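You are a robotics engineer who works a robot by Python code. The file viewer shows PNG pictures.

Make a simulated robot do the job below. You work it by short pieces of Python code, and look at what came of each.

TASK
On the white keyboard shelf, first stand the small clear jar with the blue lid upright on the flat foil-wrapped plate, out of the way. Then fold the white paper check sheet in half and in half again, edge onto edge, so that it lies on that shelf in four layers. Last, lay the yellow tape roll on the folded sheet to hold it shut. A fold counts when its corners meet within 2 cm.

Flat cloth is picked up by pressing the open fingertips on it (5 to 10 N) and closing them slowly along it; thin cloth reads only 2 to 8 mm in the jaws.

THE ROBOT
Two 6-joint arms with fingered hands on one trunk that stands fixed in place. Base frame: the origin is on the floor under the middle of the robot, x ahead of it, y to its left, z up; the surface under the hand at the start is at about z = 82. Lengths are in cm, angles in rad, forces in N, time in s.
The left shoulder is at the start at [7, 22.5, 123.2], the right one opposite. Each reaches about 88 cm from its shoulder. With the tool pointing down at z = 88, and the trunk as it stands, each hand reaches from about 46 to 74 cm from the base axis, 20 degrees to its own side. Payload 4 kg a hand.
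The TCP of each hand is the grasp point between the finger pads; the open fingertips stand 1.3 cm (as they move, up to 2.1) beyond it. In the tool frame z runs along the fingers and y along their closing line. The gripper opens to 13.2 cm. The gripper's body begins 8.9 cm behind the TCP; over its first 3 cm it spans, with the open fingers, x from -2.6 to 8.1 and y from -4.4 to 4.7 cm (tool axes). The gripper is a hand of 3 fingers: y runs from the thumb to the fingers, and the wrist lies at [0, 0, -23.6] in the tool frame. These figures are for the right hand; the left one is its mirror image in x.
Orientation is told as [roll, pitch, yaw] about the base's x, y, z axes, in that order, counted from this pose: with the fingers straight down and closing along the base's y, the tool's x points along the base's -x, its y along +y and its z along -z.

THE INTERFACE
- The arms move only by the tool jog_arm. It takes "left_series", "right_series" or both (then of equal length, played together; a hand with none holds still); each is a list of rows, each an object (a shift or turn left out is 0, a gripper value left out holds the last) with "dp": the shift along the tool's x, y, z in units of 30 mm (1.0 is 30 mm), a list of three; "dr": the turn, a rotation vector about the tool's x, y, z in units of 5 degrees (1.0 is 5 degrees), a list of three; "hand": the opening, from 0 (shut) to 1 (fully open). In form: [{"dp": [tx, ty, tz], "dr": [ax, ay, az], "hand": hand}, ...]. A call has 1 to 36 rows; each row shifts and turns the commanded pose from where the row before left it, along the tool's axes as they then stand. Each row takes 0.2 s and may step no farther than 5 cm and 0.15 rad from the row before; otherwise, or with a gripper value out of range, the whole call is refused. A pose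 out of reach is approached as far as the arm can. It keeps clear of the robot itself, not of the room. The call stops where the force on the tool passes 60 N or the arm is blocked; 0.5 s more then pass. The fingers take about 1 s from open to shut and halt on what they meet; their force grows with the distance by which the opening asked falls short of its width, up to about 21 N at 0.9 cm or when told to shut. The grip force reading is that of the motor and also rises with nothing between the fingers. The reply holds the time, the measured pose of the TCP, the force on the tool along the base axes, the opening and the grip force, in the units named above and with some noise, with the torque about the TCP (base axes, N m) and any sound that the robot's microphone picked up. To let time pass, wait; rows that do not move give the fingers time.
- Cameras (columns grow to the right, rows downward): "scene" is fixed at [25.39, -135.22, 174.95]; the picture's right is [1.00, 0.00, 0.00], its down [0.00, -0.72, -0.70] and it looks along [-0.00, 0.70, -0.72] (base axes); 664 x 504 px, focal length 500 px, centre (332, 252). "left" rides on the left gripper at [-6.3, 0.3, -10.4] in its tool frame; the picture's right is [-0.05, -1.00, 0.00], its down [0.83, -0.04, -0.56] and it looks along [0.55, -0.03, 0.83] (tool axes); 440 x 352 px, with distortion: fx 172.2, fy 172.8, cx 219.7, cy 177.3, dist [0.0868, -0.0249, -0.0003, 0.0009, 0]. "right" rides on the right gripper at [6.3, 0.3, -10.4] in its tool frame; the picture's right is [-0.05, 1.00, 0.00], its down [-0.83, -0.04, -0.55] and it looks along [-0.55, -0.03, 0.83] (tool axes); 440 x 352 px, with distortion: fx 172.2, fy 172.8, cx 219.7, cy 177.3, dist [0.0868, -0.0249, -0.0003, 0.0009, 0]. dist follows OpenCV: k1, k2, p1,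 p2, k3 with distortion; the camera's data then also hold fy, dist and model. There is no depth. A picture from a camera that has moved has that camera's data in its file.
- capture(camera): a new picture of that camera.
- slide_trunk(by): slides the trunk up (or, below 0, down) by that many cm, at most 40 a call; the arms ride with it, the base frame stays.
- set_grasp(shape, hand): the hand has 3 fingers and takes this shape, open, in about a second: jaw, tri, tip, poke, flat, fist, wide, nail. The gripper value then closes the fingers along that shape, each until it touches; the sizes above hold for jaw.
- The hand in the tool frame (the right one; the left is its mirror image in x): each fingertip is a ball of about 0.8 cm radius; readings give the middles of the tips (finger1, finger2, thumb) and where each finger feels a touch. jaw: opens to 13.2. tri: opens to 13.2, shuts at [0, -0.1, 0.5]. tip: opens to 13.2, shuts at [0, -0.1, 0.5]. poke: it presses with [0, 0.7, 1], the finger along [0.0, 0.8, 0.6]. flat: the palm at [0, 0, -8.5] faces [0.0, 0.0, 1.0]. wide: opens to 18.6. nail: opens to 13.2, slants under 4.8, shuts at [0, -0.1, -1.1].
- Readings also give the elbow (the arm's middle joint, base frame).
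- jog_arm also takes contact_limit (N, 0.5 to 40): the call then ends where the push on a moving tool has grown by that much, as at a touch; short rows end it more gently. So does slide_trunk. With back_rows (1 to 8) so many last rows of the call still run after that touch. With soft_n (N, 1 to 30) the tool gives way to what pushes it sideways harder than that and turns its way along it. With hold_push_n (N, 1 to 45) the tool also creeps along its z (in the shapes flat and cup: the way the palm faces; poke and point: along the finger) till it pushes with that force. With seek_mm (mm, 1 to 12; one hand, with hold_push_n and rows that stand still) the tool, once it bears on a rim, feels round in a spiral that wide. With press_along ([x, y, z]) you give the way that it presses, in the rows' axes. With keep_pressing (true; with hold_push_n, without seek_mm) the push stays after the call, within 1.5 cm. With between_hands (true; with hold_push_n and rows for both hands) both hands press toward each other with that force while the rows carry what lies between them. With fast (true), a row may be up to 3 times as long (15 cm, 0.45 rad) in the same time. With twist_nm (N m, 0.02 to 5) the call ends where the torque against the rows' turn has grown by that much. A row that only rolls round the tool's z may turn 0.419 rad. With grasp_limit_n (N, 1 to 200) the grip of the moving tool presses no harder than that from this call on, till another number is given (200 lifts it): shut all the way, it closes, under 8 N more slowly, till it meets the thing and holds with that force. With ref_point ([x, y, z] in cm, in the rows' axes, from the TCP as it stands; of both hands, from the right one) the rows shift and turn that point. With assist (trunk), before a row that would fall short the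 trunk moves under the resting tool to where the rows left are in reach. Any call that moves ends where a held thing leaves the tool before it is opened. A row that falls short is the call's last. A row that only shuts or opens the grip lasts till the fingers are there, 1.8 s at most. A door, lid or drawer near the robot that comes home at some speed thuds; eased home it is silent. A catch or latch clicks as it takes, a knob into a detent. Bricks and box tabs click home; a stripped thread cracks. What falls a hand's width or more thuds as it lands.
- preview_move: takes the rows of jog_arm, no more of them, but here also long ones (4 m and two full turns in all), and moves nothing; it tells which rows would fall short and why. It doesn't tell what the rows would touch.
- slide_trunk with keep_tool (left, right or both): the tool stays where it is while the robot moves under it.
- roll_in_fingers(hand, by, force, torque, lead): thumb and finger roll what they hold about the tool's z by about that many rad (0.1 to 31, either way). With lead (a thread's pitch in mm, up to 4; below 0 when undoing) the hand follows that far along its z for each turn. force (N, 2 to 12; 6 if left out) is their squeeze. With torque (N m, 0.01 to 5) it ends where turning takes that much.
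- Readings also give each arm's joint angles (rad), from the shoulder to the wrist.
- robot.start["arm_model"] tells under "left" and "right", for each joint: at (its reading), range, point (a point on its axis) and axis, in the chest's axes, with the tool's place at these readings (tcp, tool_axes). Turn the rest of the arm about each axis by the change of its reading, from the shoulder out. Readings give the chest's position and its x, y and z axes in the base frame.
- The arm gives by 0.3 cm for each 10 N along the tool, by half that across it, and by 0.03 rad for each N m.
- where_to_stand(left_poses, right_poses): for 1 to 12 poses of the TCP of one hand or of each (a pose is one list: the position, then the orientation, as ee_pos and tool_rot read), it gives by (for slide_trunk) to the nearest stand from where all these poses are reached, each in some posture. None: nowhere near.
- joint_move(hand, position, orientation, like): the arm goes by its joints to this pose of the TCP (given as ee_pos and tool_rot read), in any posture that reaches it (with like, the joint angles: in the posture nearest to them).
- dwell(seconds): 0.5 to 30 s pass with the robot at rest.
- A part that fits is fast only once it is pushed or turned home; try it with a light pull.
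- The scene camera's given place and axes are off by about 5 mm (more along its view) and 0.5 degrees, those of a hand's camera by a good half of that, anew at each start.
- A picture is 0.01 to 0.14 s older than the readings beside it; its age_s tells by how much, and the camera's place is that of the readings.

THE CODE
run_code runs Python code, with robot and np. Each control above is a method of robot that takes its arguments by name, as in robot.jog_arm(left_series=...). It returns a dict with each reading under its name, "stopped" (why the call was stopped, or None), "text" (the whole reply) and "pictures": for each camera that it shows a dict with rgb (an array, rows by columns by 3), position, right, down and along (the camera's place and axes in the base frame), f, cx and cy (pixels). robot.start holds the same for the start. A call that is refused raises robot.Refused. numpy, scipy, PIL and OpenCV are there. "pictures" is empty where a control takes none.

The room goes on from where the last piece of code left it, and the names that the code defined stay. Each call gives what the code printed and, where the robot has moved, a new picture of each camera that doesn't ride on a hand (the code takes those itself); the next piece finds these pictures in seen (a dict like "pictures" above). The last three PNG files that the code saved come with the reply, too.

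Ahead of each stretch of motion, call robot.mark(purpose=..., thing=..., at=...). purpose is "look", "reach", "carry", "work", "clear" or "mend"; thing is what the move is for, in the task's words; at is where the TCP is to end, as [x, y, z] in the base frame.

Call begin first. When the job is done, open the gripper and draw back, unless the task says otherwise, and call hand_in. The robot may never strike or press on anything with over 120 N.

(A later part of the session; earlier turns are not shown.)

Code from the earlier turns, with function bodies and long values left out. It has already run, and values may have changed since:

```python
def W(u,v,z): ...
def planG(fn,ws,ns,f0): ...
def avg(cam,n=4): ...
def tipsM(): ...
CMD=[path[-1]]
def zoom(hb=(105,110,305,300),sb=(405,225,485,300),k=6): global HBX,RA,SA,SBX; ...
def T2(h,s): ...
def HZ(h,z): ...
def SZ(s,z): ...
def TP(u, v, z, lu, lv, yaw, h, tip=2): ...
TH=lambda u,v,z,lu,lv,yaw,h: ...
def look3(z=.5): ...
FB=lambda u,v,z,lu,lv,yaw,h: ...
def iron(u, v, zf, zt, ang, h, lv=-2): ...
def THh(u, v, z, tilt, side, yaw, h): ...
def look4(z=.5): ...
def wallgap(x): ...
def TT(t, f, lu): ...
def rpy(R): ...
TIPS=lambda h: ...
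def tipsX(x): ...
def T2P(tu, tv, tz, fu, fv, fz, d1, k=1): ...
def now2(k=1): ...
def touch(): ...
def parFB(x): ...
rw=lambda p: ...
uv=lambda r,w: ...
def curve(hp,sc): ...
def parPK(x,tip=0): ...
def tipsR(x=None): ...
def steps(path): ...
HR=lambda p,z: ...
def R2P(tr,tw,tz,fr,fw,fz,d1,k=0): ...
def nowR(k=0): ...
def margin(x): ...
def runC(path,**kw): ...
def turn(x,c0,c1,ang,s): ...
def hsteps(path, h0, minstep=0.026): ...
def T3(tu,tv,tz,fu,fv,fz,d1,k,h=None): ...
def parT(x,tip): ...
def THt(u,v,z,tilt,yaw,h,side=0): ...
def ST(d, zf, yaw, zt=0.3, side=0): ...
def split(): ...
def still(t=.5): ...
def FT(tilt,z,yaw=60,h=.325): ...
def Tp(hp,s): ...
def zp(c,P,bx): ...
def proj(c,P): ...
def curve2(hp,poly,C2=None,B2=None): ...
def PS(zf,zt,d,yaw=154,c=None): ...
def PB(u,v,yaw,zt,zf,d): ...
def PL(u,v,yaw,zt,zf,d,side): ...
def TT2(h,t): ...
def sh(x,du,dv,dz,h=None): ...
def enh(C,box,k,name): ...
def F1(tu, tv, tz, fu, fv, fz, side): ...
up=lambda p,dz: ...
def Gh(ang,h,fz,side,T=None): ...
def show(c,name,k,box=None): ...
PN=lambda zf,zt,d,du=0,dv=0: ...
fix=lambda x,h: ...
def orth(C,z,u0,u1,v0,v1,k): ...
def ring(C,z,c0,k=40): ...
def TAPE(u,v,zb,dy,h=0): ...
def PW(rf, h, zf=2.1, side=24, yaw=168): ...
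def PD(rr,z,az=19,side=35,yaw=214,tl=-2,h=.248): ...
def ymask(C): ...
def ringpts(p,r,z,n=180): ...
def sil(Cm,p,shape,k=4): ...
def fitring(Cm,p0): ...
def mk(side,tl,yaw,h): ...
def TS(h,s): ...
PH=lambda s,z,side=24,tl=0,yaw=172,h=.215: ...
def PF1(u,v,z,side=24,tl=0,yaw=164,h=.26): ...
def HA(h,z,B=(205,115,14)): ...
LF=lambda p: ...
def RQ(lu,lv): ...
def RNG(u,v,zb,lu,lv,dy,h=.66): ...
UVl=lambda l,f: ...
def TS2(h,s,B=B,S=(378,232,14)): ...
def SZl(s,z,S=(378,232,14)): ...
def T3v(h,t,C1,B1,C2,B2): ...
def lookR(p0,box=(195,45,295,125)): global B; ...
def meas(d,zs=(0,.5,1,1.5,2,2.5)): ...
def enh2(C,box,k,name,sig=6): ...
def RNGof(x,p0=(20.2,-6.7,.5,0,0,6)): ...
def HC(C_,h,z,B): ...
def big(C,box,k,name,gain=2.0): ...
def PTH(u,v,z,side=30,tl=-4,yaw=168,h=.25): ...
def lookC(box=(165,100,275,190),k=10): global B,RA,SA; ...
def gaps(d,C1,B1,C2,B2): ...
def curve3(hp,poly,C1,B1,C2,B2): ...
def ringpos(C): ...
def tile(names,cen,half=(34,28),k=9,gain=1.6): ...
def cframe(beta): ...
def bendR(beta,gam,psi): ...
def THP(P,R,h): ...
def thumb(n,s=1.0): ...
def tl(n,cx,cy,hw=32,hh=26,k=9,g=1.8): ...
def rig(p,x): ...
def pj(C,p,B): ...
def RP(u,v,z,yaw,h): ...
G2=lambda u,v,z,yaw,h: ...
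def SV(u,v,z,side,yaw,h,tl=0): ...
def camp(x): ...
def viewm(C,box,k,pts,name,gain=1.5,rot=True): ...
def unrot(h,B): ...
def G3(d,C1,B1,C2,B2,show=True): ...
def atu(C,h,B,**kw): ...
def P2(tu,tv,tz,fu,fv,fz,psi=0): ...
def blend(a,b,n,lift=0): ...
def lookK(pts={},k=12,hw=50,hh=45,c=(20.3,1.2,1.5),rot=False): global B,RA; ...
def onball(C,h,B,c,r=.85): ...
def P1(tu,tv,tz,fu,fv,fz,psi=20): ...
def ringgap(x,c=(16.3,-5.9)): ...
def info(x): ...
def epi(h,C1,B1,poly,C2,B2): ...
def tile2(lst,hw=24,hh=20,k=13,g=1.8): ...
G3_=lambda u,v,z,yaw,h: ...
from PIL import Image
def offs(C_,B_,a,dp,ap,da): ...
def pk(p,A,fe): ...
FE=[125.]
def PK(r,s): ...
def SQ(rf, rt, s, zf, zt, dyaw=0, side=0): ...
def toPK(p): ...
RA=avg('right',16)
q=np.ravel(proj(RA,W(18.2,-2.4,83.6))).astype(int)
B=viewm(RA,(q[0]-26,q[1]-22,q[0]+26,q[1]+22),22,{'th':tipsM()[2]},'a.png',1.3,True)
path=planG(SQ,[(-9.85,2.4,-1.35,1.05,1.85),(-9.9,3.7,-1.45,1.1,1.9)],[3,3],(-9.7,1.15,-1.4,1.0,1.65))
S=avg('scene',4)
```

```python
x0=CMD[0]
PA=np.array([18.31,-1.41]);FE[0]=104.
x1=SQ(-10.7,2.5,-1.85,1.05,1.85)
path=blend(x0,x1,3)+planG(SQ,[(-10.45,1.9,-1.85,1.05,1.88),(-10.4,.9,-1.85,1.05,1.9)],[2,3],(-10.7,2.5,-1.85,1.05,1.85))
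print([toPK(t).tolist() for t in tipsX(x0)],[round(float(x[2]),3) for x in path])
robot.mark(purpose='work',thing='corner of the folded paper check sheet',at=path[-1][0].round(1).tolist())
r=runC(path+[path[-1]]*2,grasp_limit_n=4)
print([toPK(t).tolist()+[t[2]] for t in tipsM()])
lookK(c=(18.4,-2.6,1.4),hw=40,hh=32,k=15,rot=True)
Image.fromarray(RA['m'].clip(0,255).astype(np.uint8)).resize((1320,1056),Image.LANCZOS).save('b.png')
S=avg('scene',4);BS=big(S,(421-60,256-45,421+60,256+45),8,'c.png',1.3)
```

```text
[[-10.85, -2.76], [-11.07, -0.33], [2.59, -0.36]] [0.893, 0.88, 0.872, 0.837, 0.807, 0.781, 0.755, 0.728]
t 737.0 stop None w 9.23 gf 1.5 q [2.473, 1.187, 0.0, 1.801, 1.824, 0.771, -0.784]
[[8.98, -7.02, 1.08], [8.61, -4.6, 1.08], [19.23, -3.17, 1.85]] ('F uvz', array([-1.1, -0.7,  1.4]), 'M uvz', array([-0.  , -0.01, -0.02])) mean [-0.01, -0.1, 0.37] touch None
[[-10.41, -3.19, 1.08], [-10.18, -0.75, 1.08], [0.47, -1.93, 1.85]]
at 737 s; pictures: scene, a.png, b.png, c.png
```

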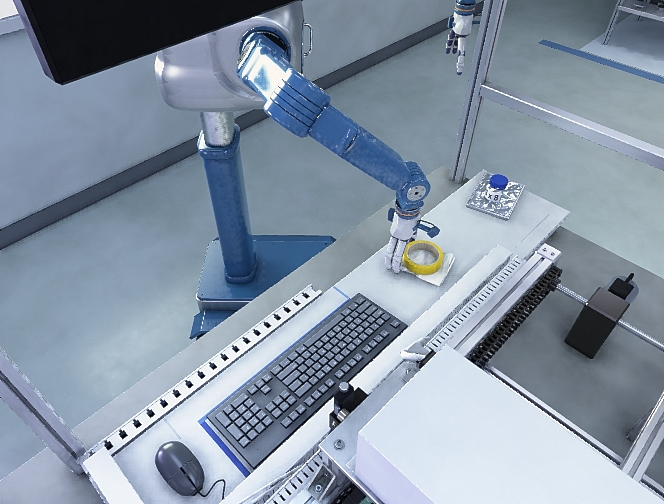

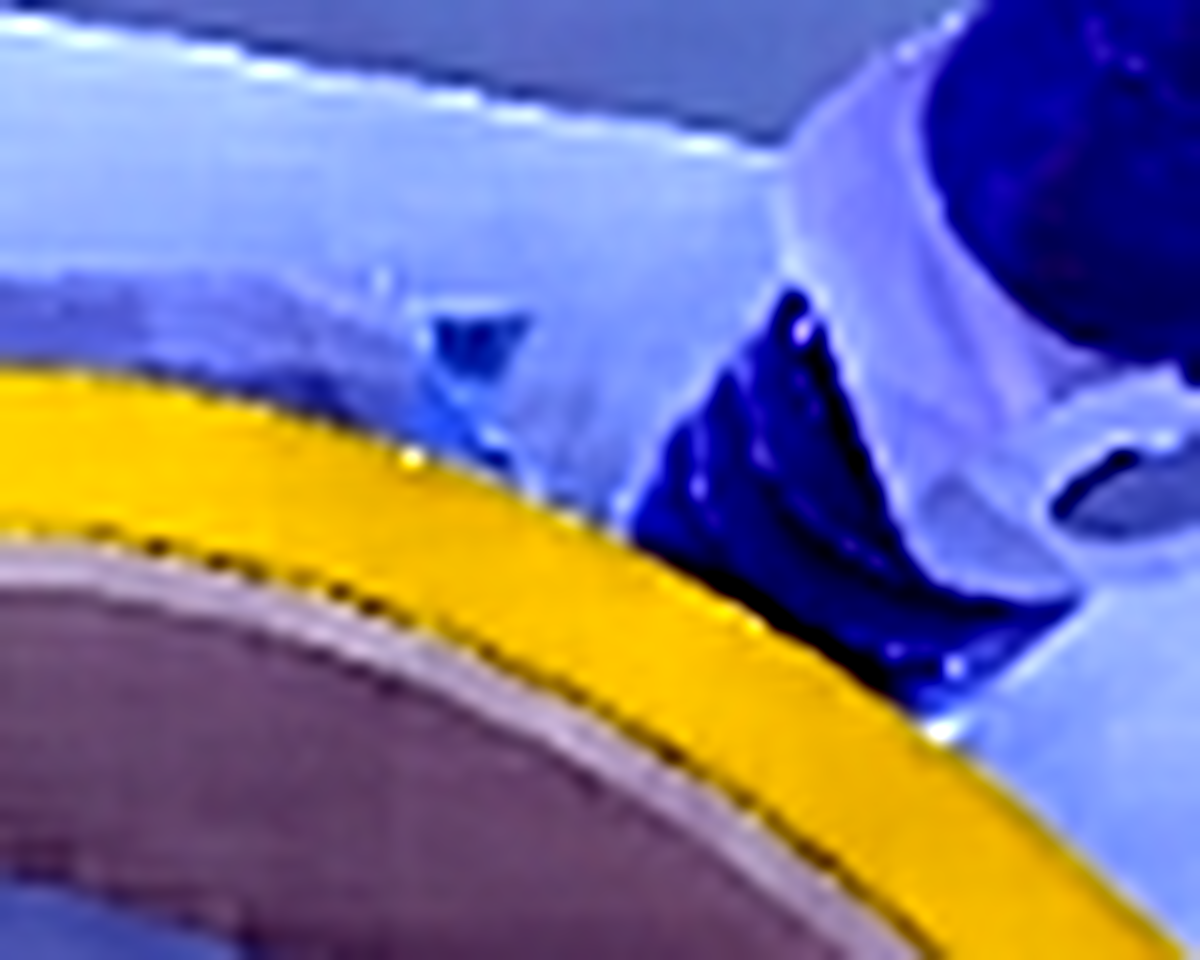

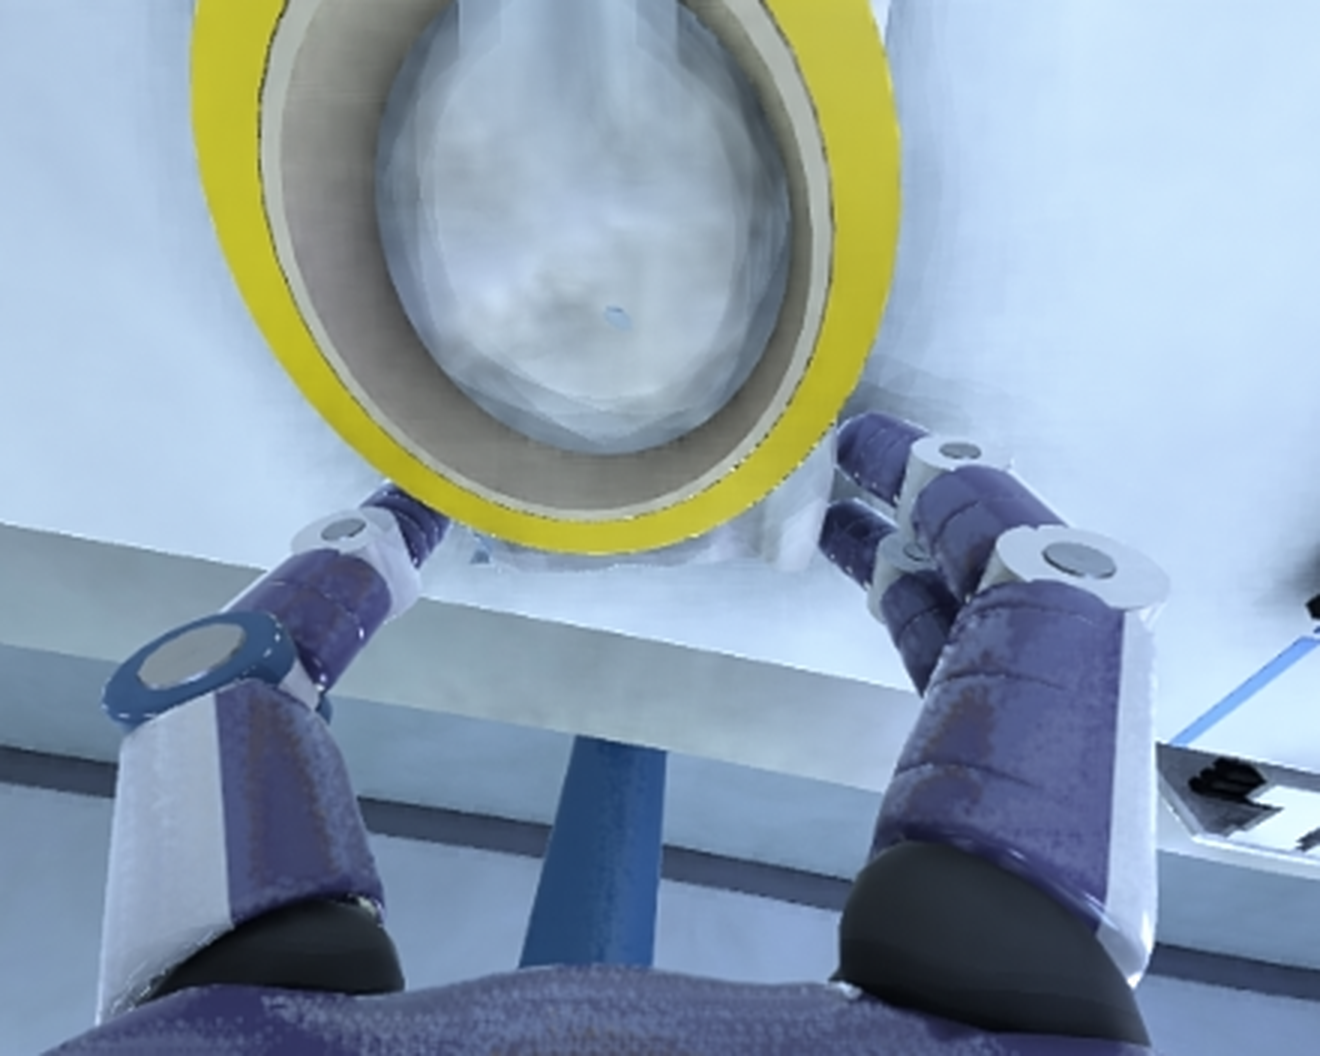

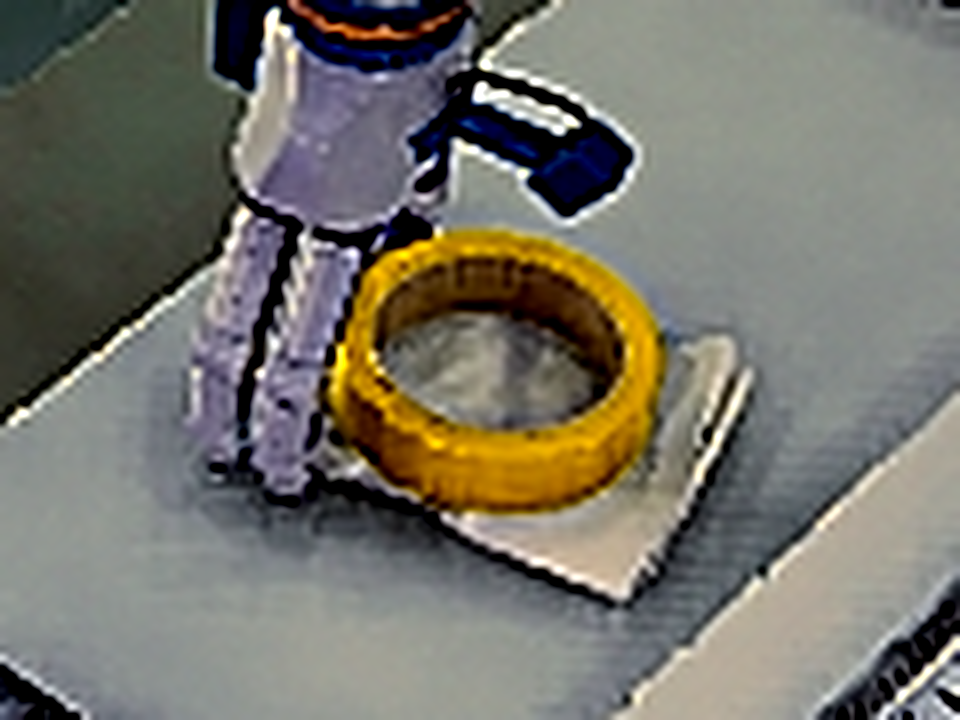

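```python
for n,h,z in (('A',(535,315),1.3),('w',(625,505),1.5),('Da',(382,275),2.4),('D',(510,470),1.85)):
    p=HC(RA,unrot(h,B),z,B);print(n,p,toPK(p))
RA=avg('right',16)
q=np.ravel(proj(RA,W(18.2,-2.4,83.6))).astype(int)
def PZ(r,s,z): return (*PK(r,s),z)
B=viewm(RA,(q[0]-26,q[1]-22,q[0]+26,q[1]+22),22,{'th':tipsM()[2],'T2':PZ(-.35,-1.5,2.0),'T1':PZ(-.2,-1.4,1.3),'Dp':PZ(-.3,-1.0,1.4)},'a.png',1.5,True)
print(fitring(RA,np.array([15.9,-9.2,1.1,0,0])))
S=avg('scene',16);BS=big(S,(421,256-25,421+45,256+15),22,'c.png',1.6)
```

```text
A [18.23, -1.59] [-0.12 -0.16]
w [18.58, -2.92] [-0.1  -1.53]
Da [17.05, -2.49] [-1.48 -0.74]
D [17.87, -3.11] [-0.84 -1.54]
(array([15.87, -9.39,  1.18, -1.44,  3.2 ]), 803)
at 737 s; pictures: a.png, c.png
```

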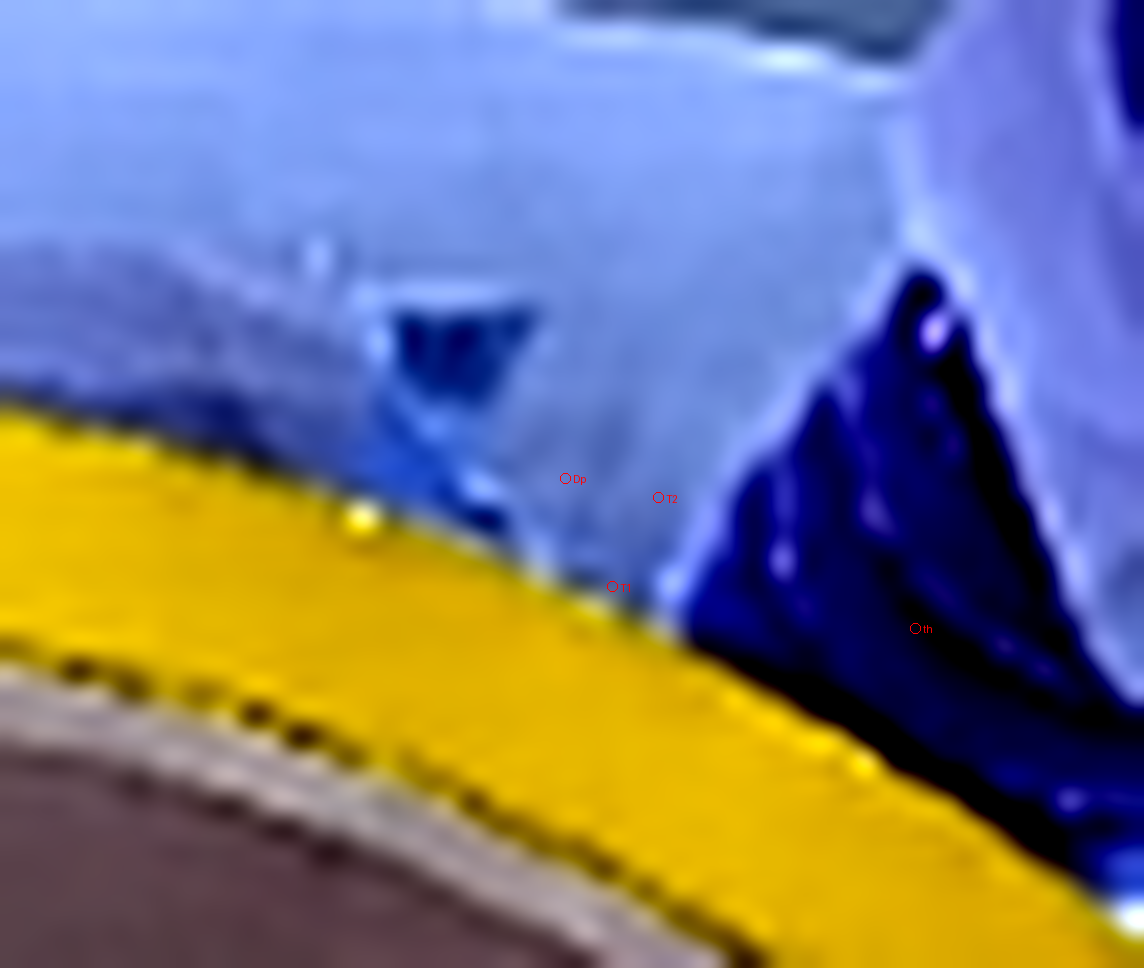

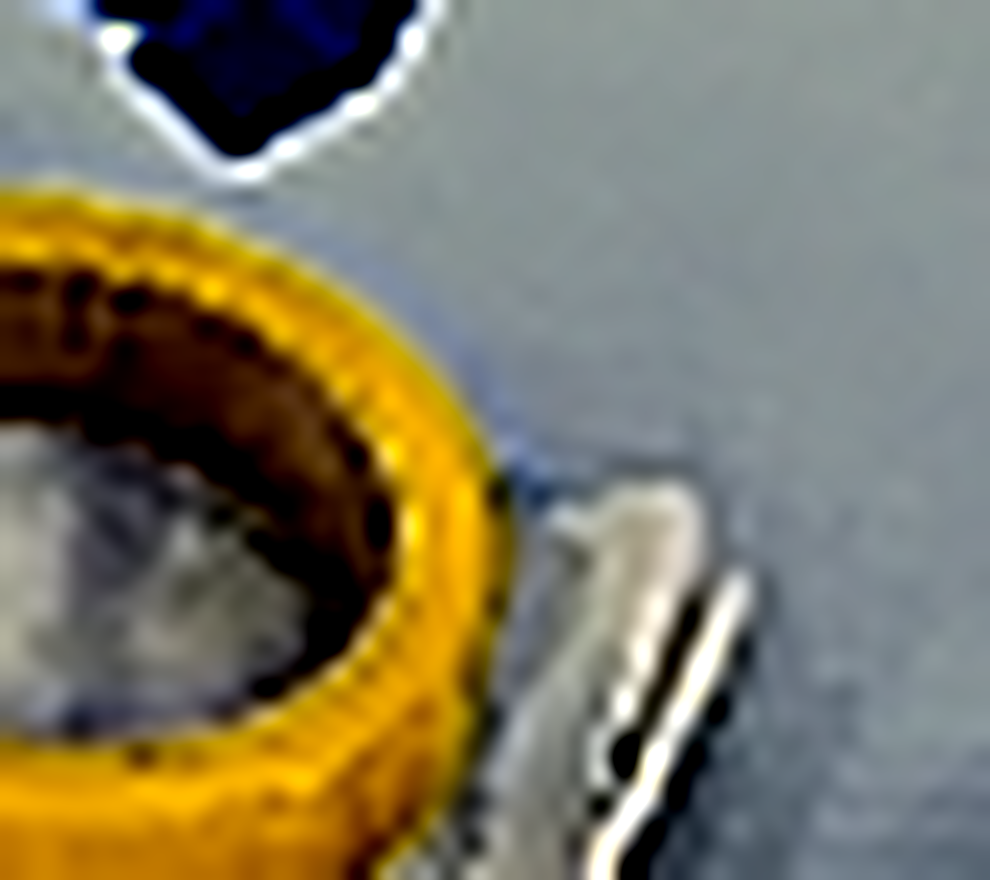

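```python
path=planG(SQ,[(-10.45,1.8,-1.8,1.05,1.95),(-10.5,2.9,-1.6,1.05,1.7)],[2,3],(-10.4,.9,-1.85,1.05,1.9))
robot.mark(purpose='mend',thing='corner of the folded paper check sheet',at=path[-1][0].round(1).tolist())
r=runC(path+[path[-1]]*2,grasp_limit_n=4)
print([toPK(t).tolist()+[t[2]] for t in tipsM()])
lookK(c=(18.4,-2.4,1.4),hw=40,hh=32,k=15,rot=True)
Image.fromarray(RA['m'].clip(0,255).astype(np.uint8)).resize((1320,1056),Image.LANCZOS).save('b.png')
S=avg('scene',4);BS=big(S,(421-60,256-45,421+60,256+45),8,'c.png',1.3)
```

```text
t 738.7 stop None w 11.61 gf 0.0 q [2.429, 1.108, 0.0, 1.819, 1.848, 0.717, -0.735]
[[8.64, -6.88, 0.93], [8.13, -4.59, 0.85], [21.32, -2.45, 1.66]] ('F uvz', array([-1.1,  1. , -0.2]), 'M uvz', array([0.  , 0.  , 0.03])) mean [-0.06, 0.39, 0.12] touch None
[[-10.71, -2.97, 0.93], [-10.65, -0.62, 0.85], [2.67, -1.74, 1.66]]
at 739 s; pictures: scene, a.png, b.png, c.png
```

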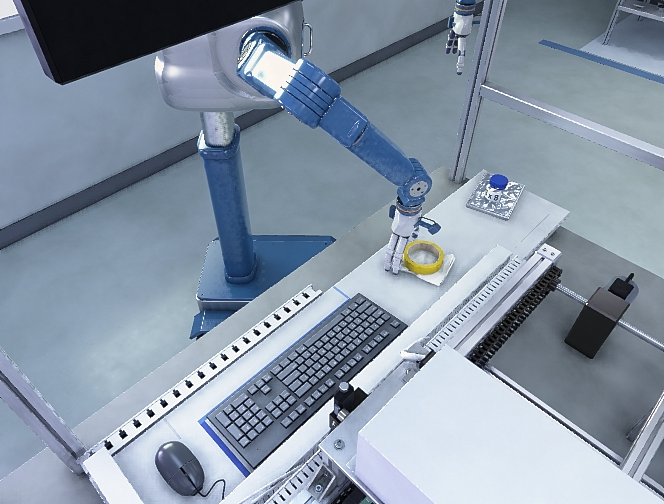

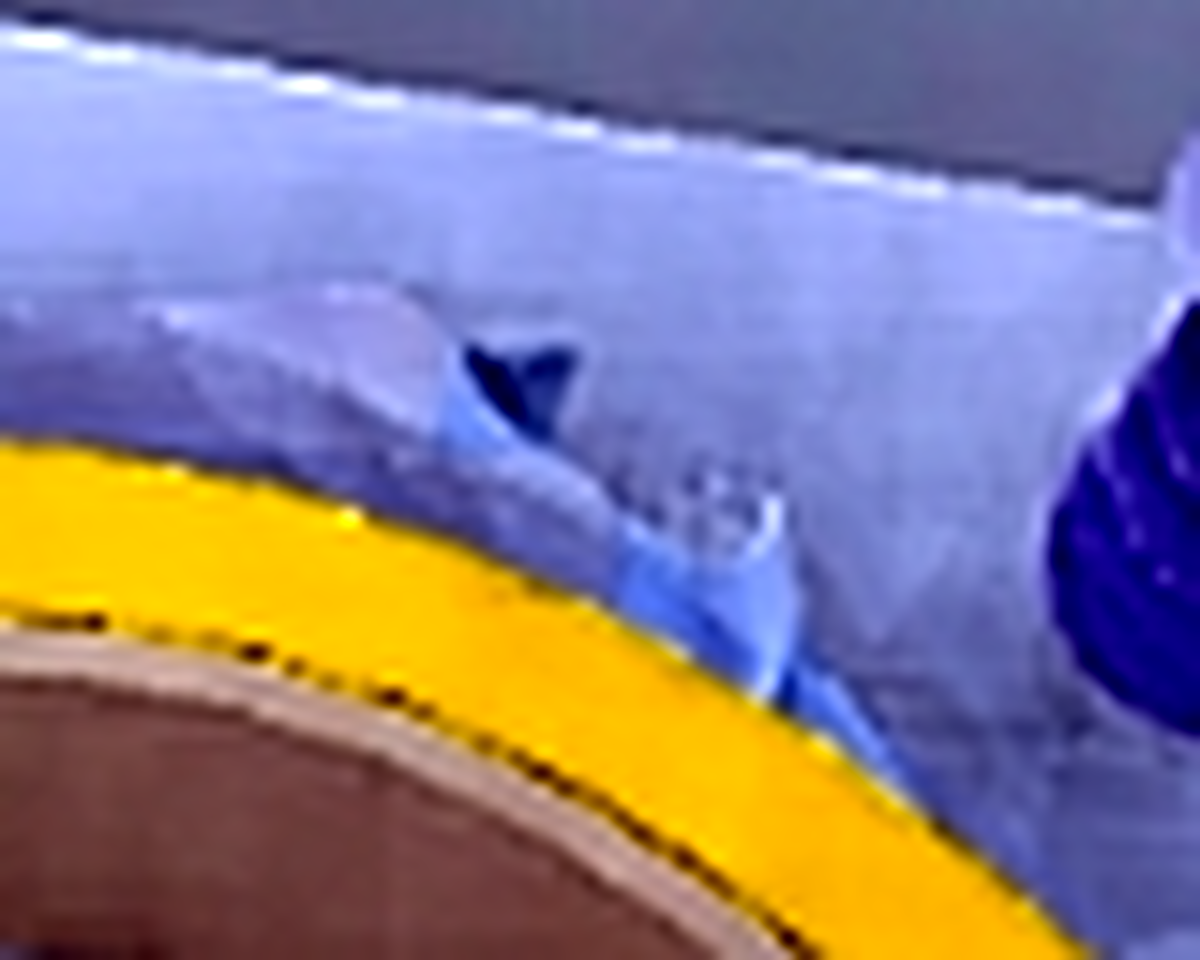

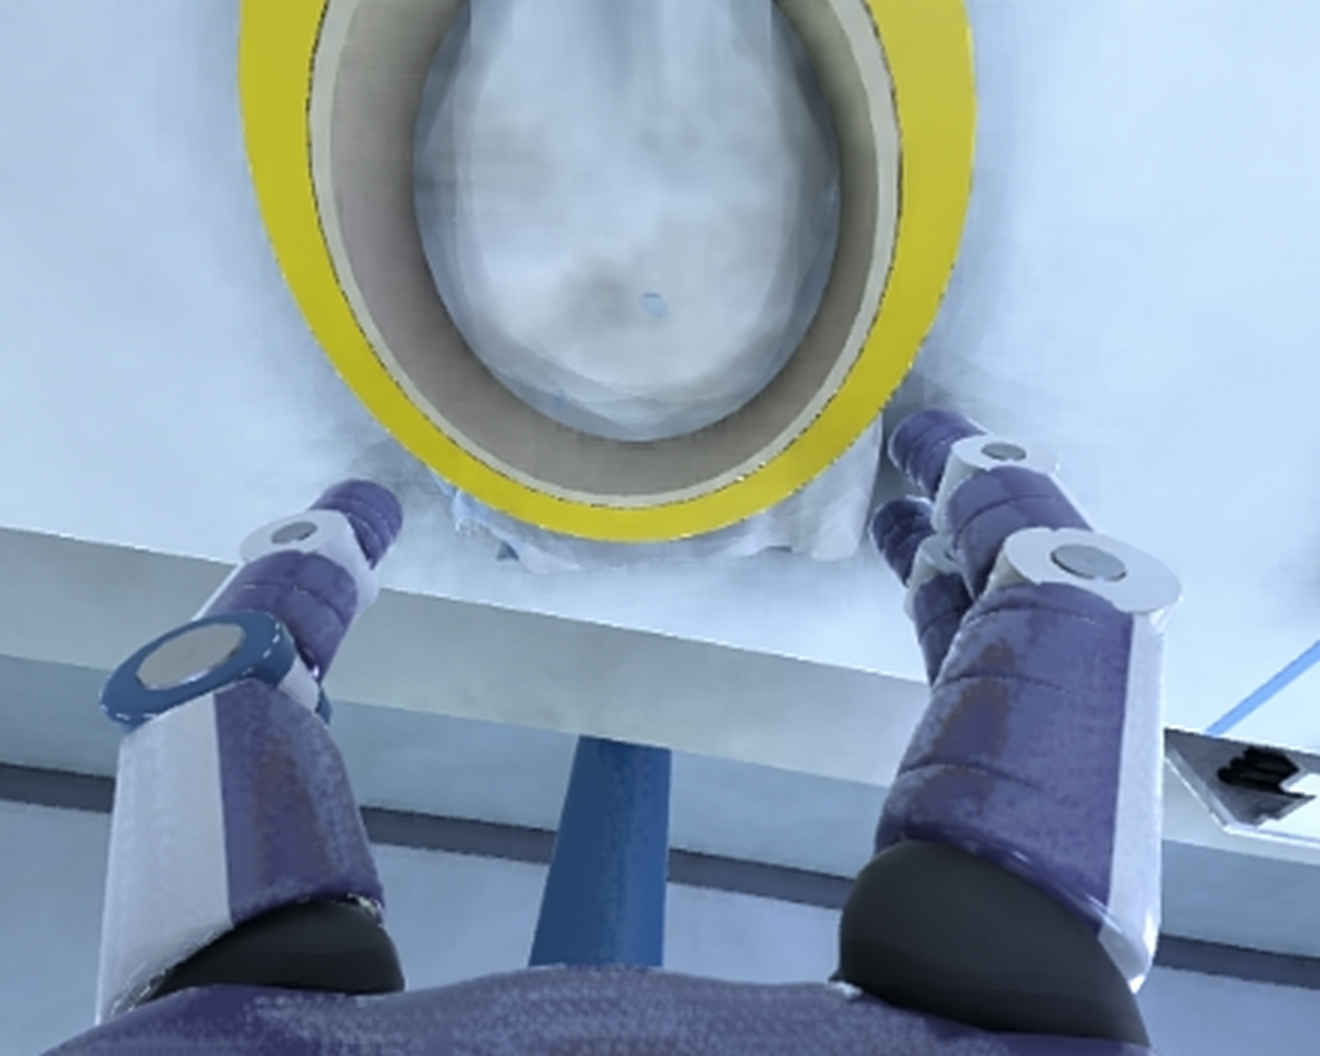

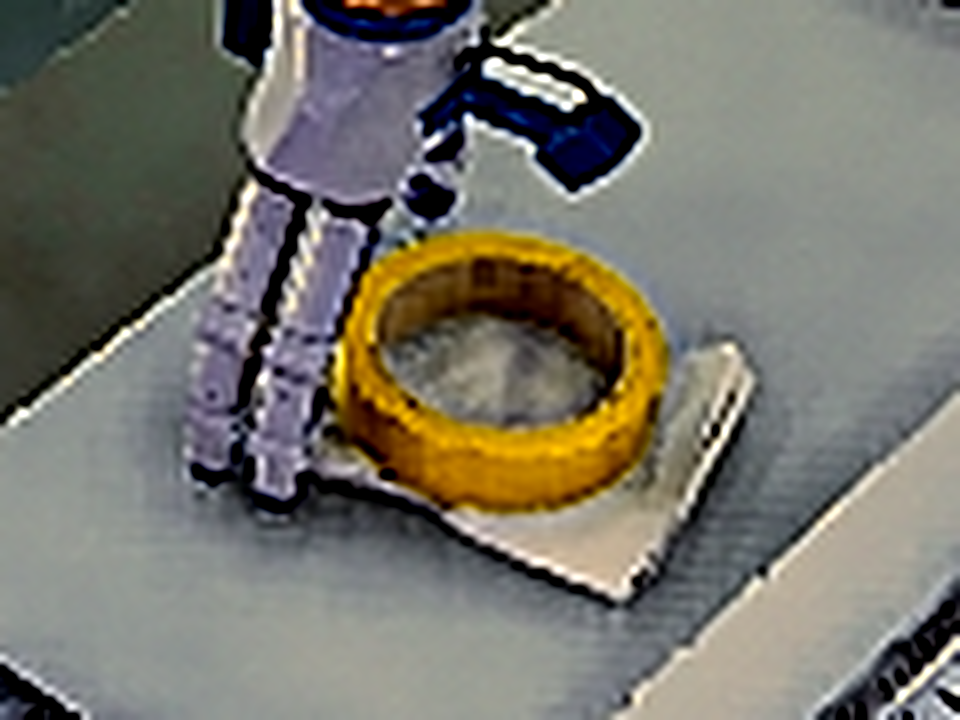

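```python
for n,h,z in (('A',(583,348),1.3),('tip',(775,490),1.45),('tip',(775,490),1.0),('tip2',(720,470),1.2),('T',(800,600),1.8),('Da',(400,288),2.3),('D',(590,480),1.85)):
    p=HC(RA,unrot(h,B),z,B);print(n,p,toPK(p))
RA=avg('right',24)
q=np.ravel(proj(RA,W(18.6,-2.4,83.6))).astype(int)
B=viewm(RA,(q[0]-22,q[1]-19,q[0]+22,q[1]+19),25,{},'a.png',2.2,True);BASE5=(RA,B)
```

```text
A [18.42, -1.54] [ 0.08 -0.15]
tip [19.34, -2.37] [ 0.77 -1.18]
tip [19.52, -2.02] [ 1.03 -0.88]
tip2 [19.16, -2.11] [ 0.66 -0.88]
T [19.3, -3.27] [ 0.51 -2.04]
Da [17.22, -2.21] [-1.25 -0.51]
D [18.29, -2.83] [-0.36 -1.37]
at 739 s; pictures: a.png
```

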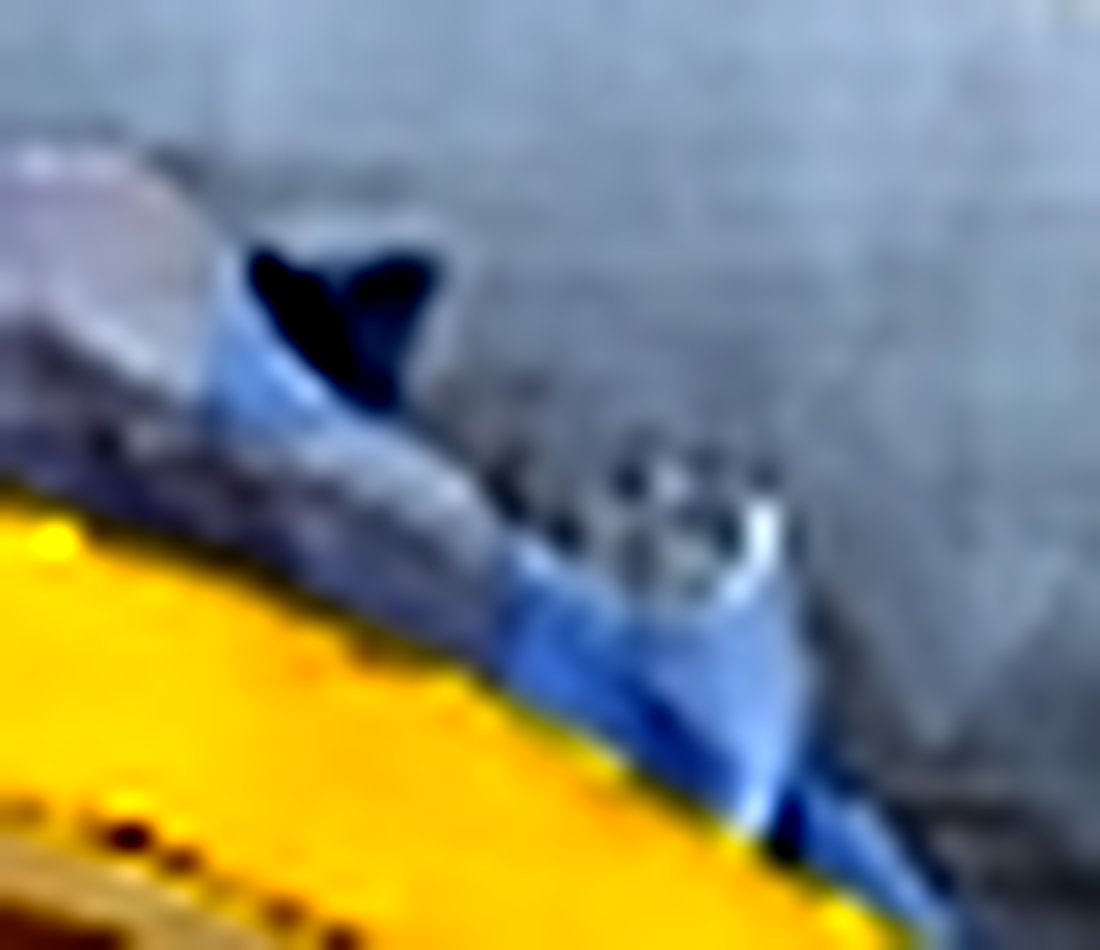

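```python
path=planG(SQ,[(-10.5,2.3,-1.25,1.05,1.42),(-10.4,1.35,-1.2,1.05,1.42)],[2,3],(-10.5,2.9,-1.6,1.05,1.7))
robot.mark(purpose='work',thing='corner of the folded paper check sheet',at=path[-1][0].round(1).tolist())
r=runC(path+[path[-1]]*2,grasp_limit_n=4)
print([toPK(t).tolist()+[t[2]] for t in tipsM()])
def zoomK(c=(18.6,-2.4,1.45),pts={},name='a.png',g=2.0):
    global RA,B
    RA=avg('right',16);q=np.ravel(proj(RA,W(c[0],c[1],82.15+c[2]))).astype(int)
    B=viewm(RA,(max(q[0]-26,0),max(q[1]-22,0),q[0]+26,q[1]+22),22,pts,name,g,True)
zoomK(pts={'th':tipsM()[2],'A':(18.42,-1.54,1.3)})
Image.fromarray(RA['m'].clip(0,255).astype(np.uint8)).resize((1320,1056),Image.LANCZOS).save('b.png')
```

```text
t 740.6 stop None w 10.17 gf 0.0 q [2.456, 1.147, 0.0, 1.84, 1.772, 0.763, -0.689]
[[8.73, -6.44, 1.1], [8.11, -4.07, 1.01], [19.69, -2.39, 1.58]] ('F uvz', array([-0.7,  0.3,  0.3]), 'M uvz', array([0.02, 0.01, 0.  ])) mean [-0.09, -0.05, 0.17] touch None
[[-10.51, -2.56, 1.1], [-10.54, -0.11, 1.01], [1.1, -1.28, 1.58]]
at 741 s; pictures: scene, a.png, b.png
```

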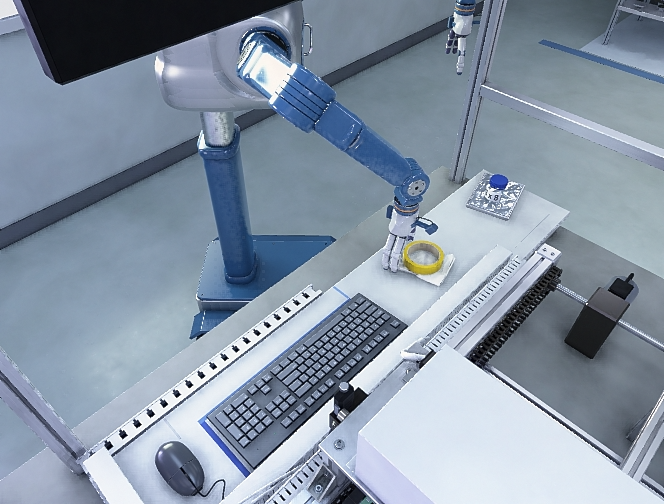

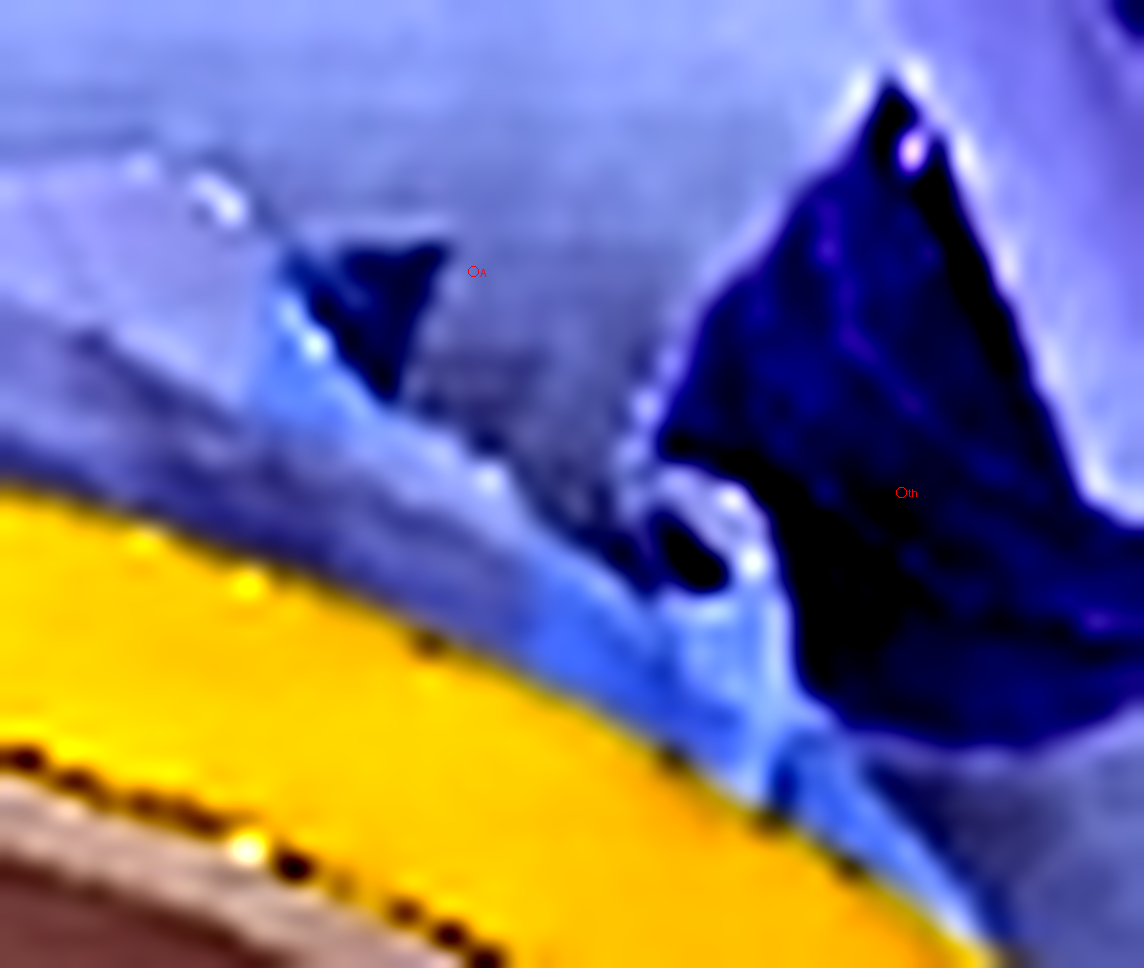

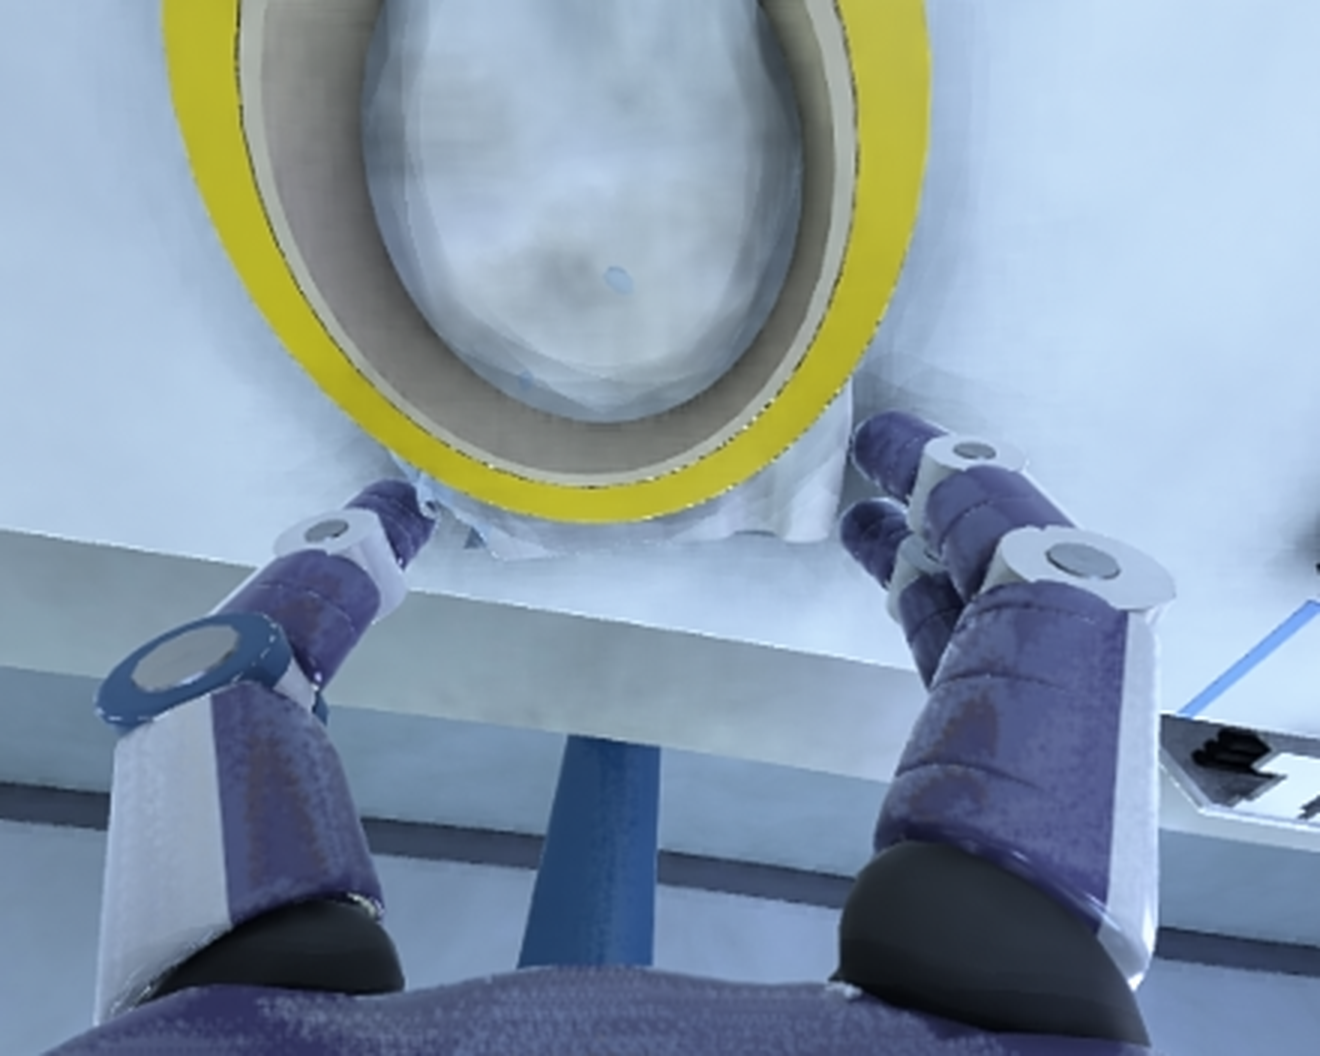

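```python
path=planG(SQ,[(-10.35,.6,-1.25,1.05,1.36)],[3],(-10.4,1.35,-1.2,1.05,1.42))
r=runC(path+[path[-1]]*2,grasp_limit_n=4)
print([toPK(t).tolist()+[t[2]] for t in tipsM()])
zoomK(c=(18.3,-2.4,1.45),pts={'th':tipsM()[2],'A':(18.42,-1.54,1.3)})
Image.fromarray(RA['m'].clip(0,255).astype(np.uint8)).resize((1320,1056),Image.LANCZOS).save('b.png')
```

```text
t 742.1 stop None w 8.95 gf 1.3 q [2.454, 1.154, 0.0, 1.831, 1.772, 0.77, -0.703]
[[9.04, -6.5, 1.01], [8.37, -4.15, 1.02], [18.78, -2.77, 1.29]] ('F uvz', array([ 0.1, -0.3, -0.1]), 'M uvz', array([-0.03,  0.04, -0.01])) mean [-0.28, -0.05, 0.39] touch None
[[-10.23, -2.7, 1.01], [-10.31, -0.25, 1.02], [0.13, -1.43, 1.29]]
at 742 s; pictures: scene, a.png, b.png
```

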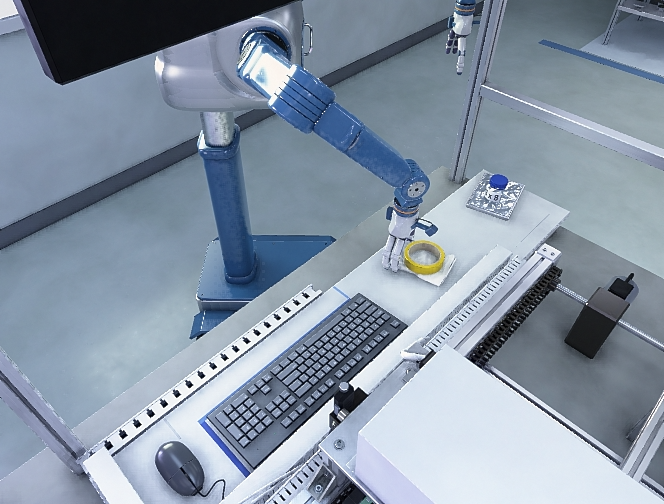

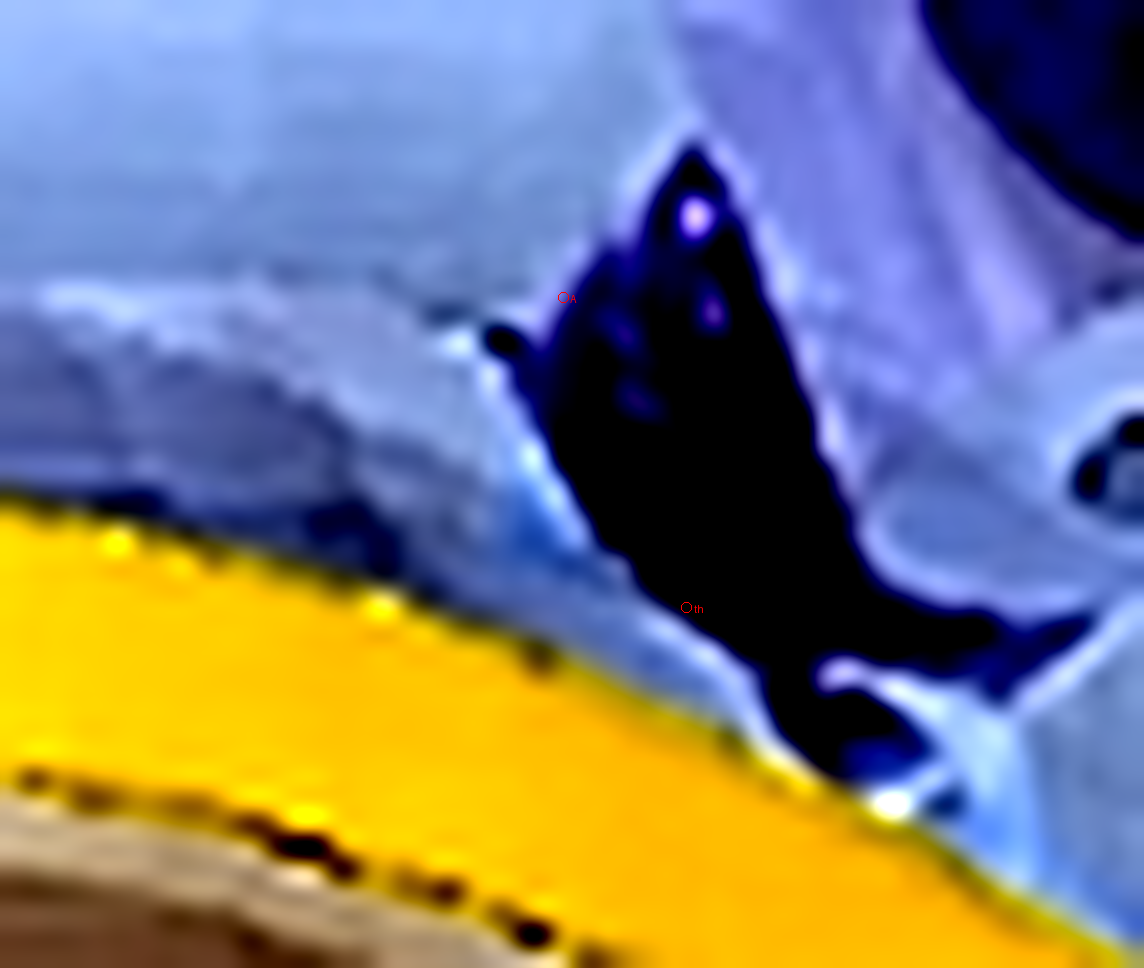

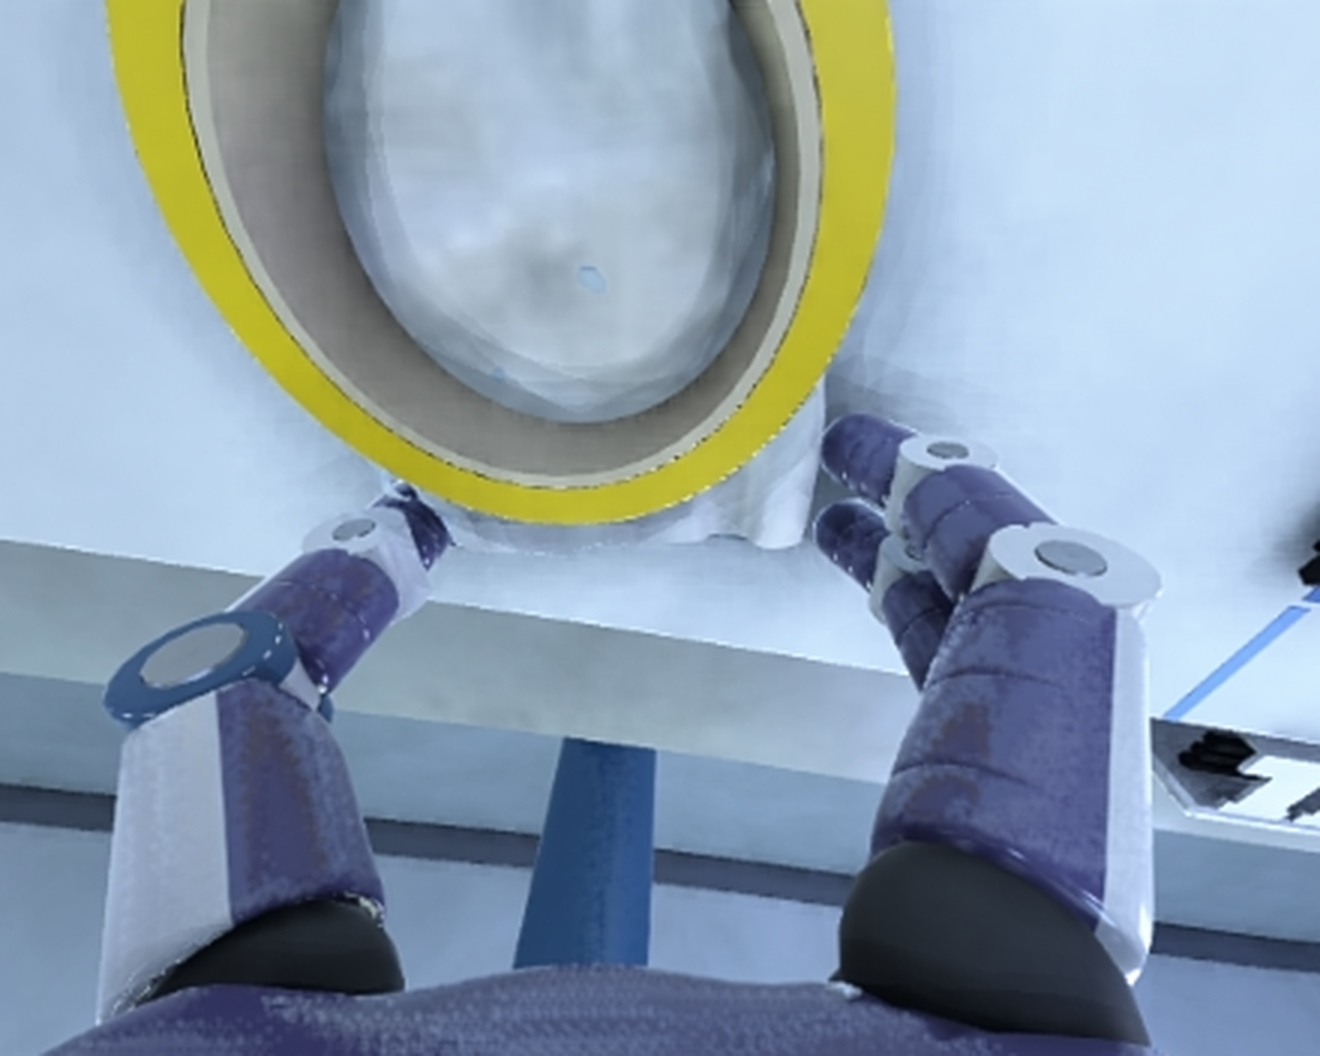

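```python
path=planG(SQ,[(-10.45,1.2,-.7,1.05,1.5),(-10.6,2.9,-.9,1.05,1.5)],[3,3],(-10.35,.6,-1.25,1.05,1.36))
robot.mark(purpose='mend',thing='corner of the folded paper check sheet',at=path[-1][0].round(1).tolist())
r=runC(path+[path[-1]]*2,grasp_limit_n=4)
print([toPK(t).tolist()+[t[2]] for t in tipsM()])
zoomK(c=(18.6,-2.4,1.45),pts={'A':(18.42,-1.54,1.3)});BASE6=(RA,B)
Image.fromarray(RA['m'].clip(0,255).astype(np.uint8)).resize((1320,1056),Image.LANCZOS).save('b.png')
```

```text
t 743.8 stop None w 11.86 gf 0.1 q [2.443, 1.122, 0.0, 1.848, 1.787, 0.742, -0.684]
[[8.5, -6.14, 1.11], [7.91, -3.86, 0.95], [21.27, -1.67, 1.54]] ('F uvz', array([-0.4, -0. , -0.3]), 'M uvz', array([ 0.01,  0.01, -0.02])) mean [0.71, -0.16, -0.25] touch None
[[-10.66, -2.22, 1.11], [-10.68, 0.14, 0.95], [2.81, -0.97, 1.54]]
at 744 s; pictures: scene, a.png, b.png
```

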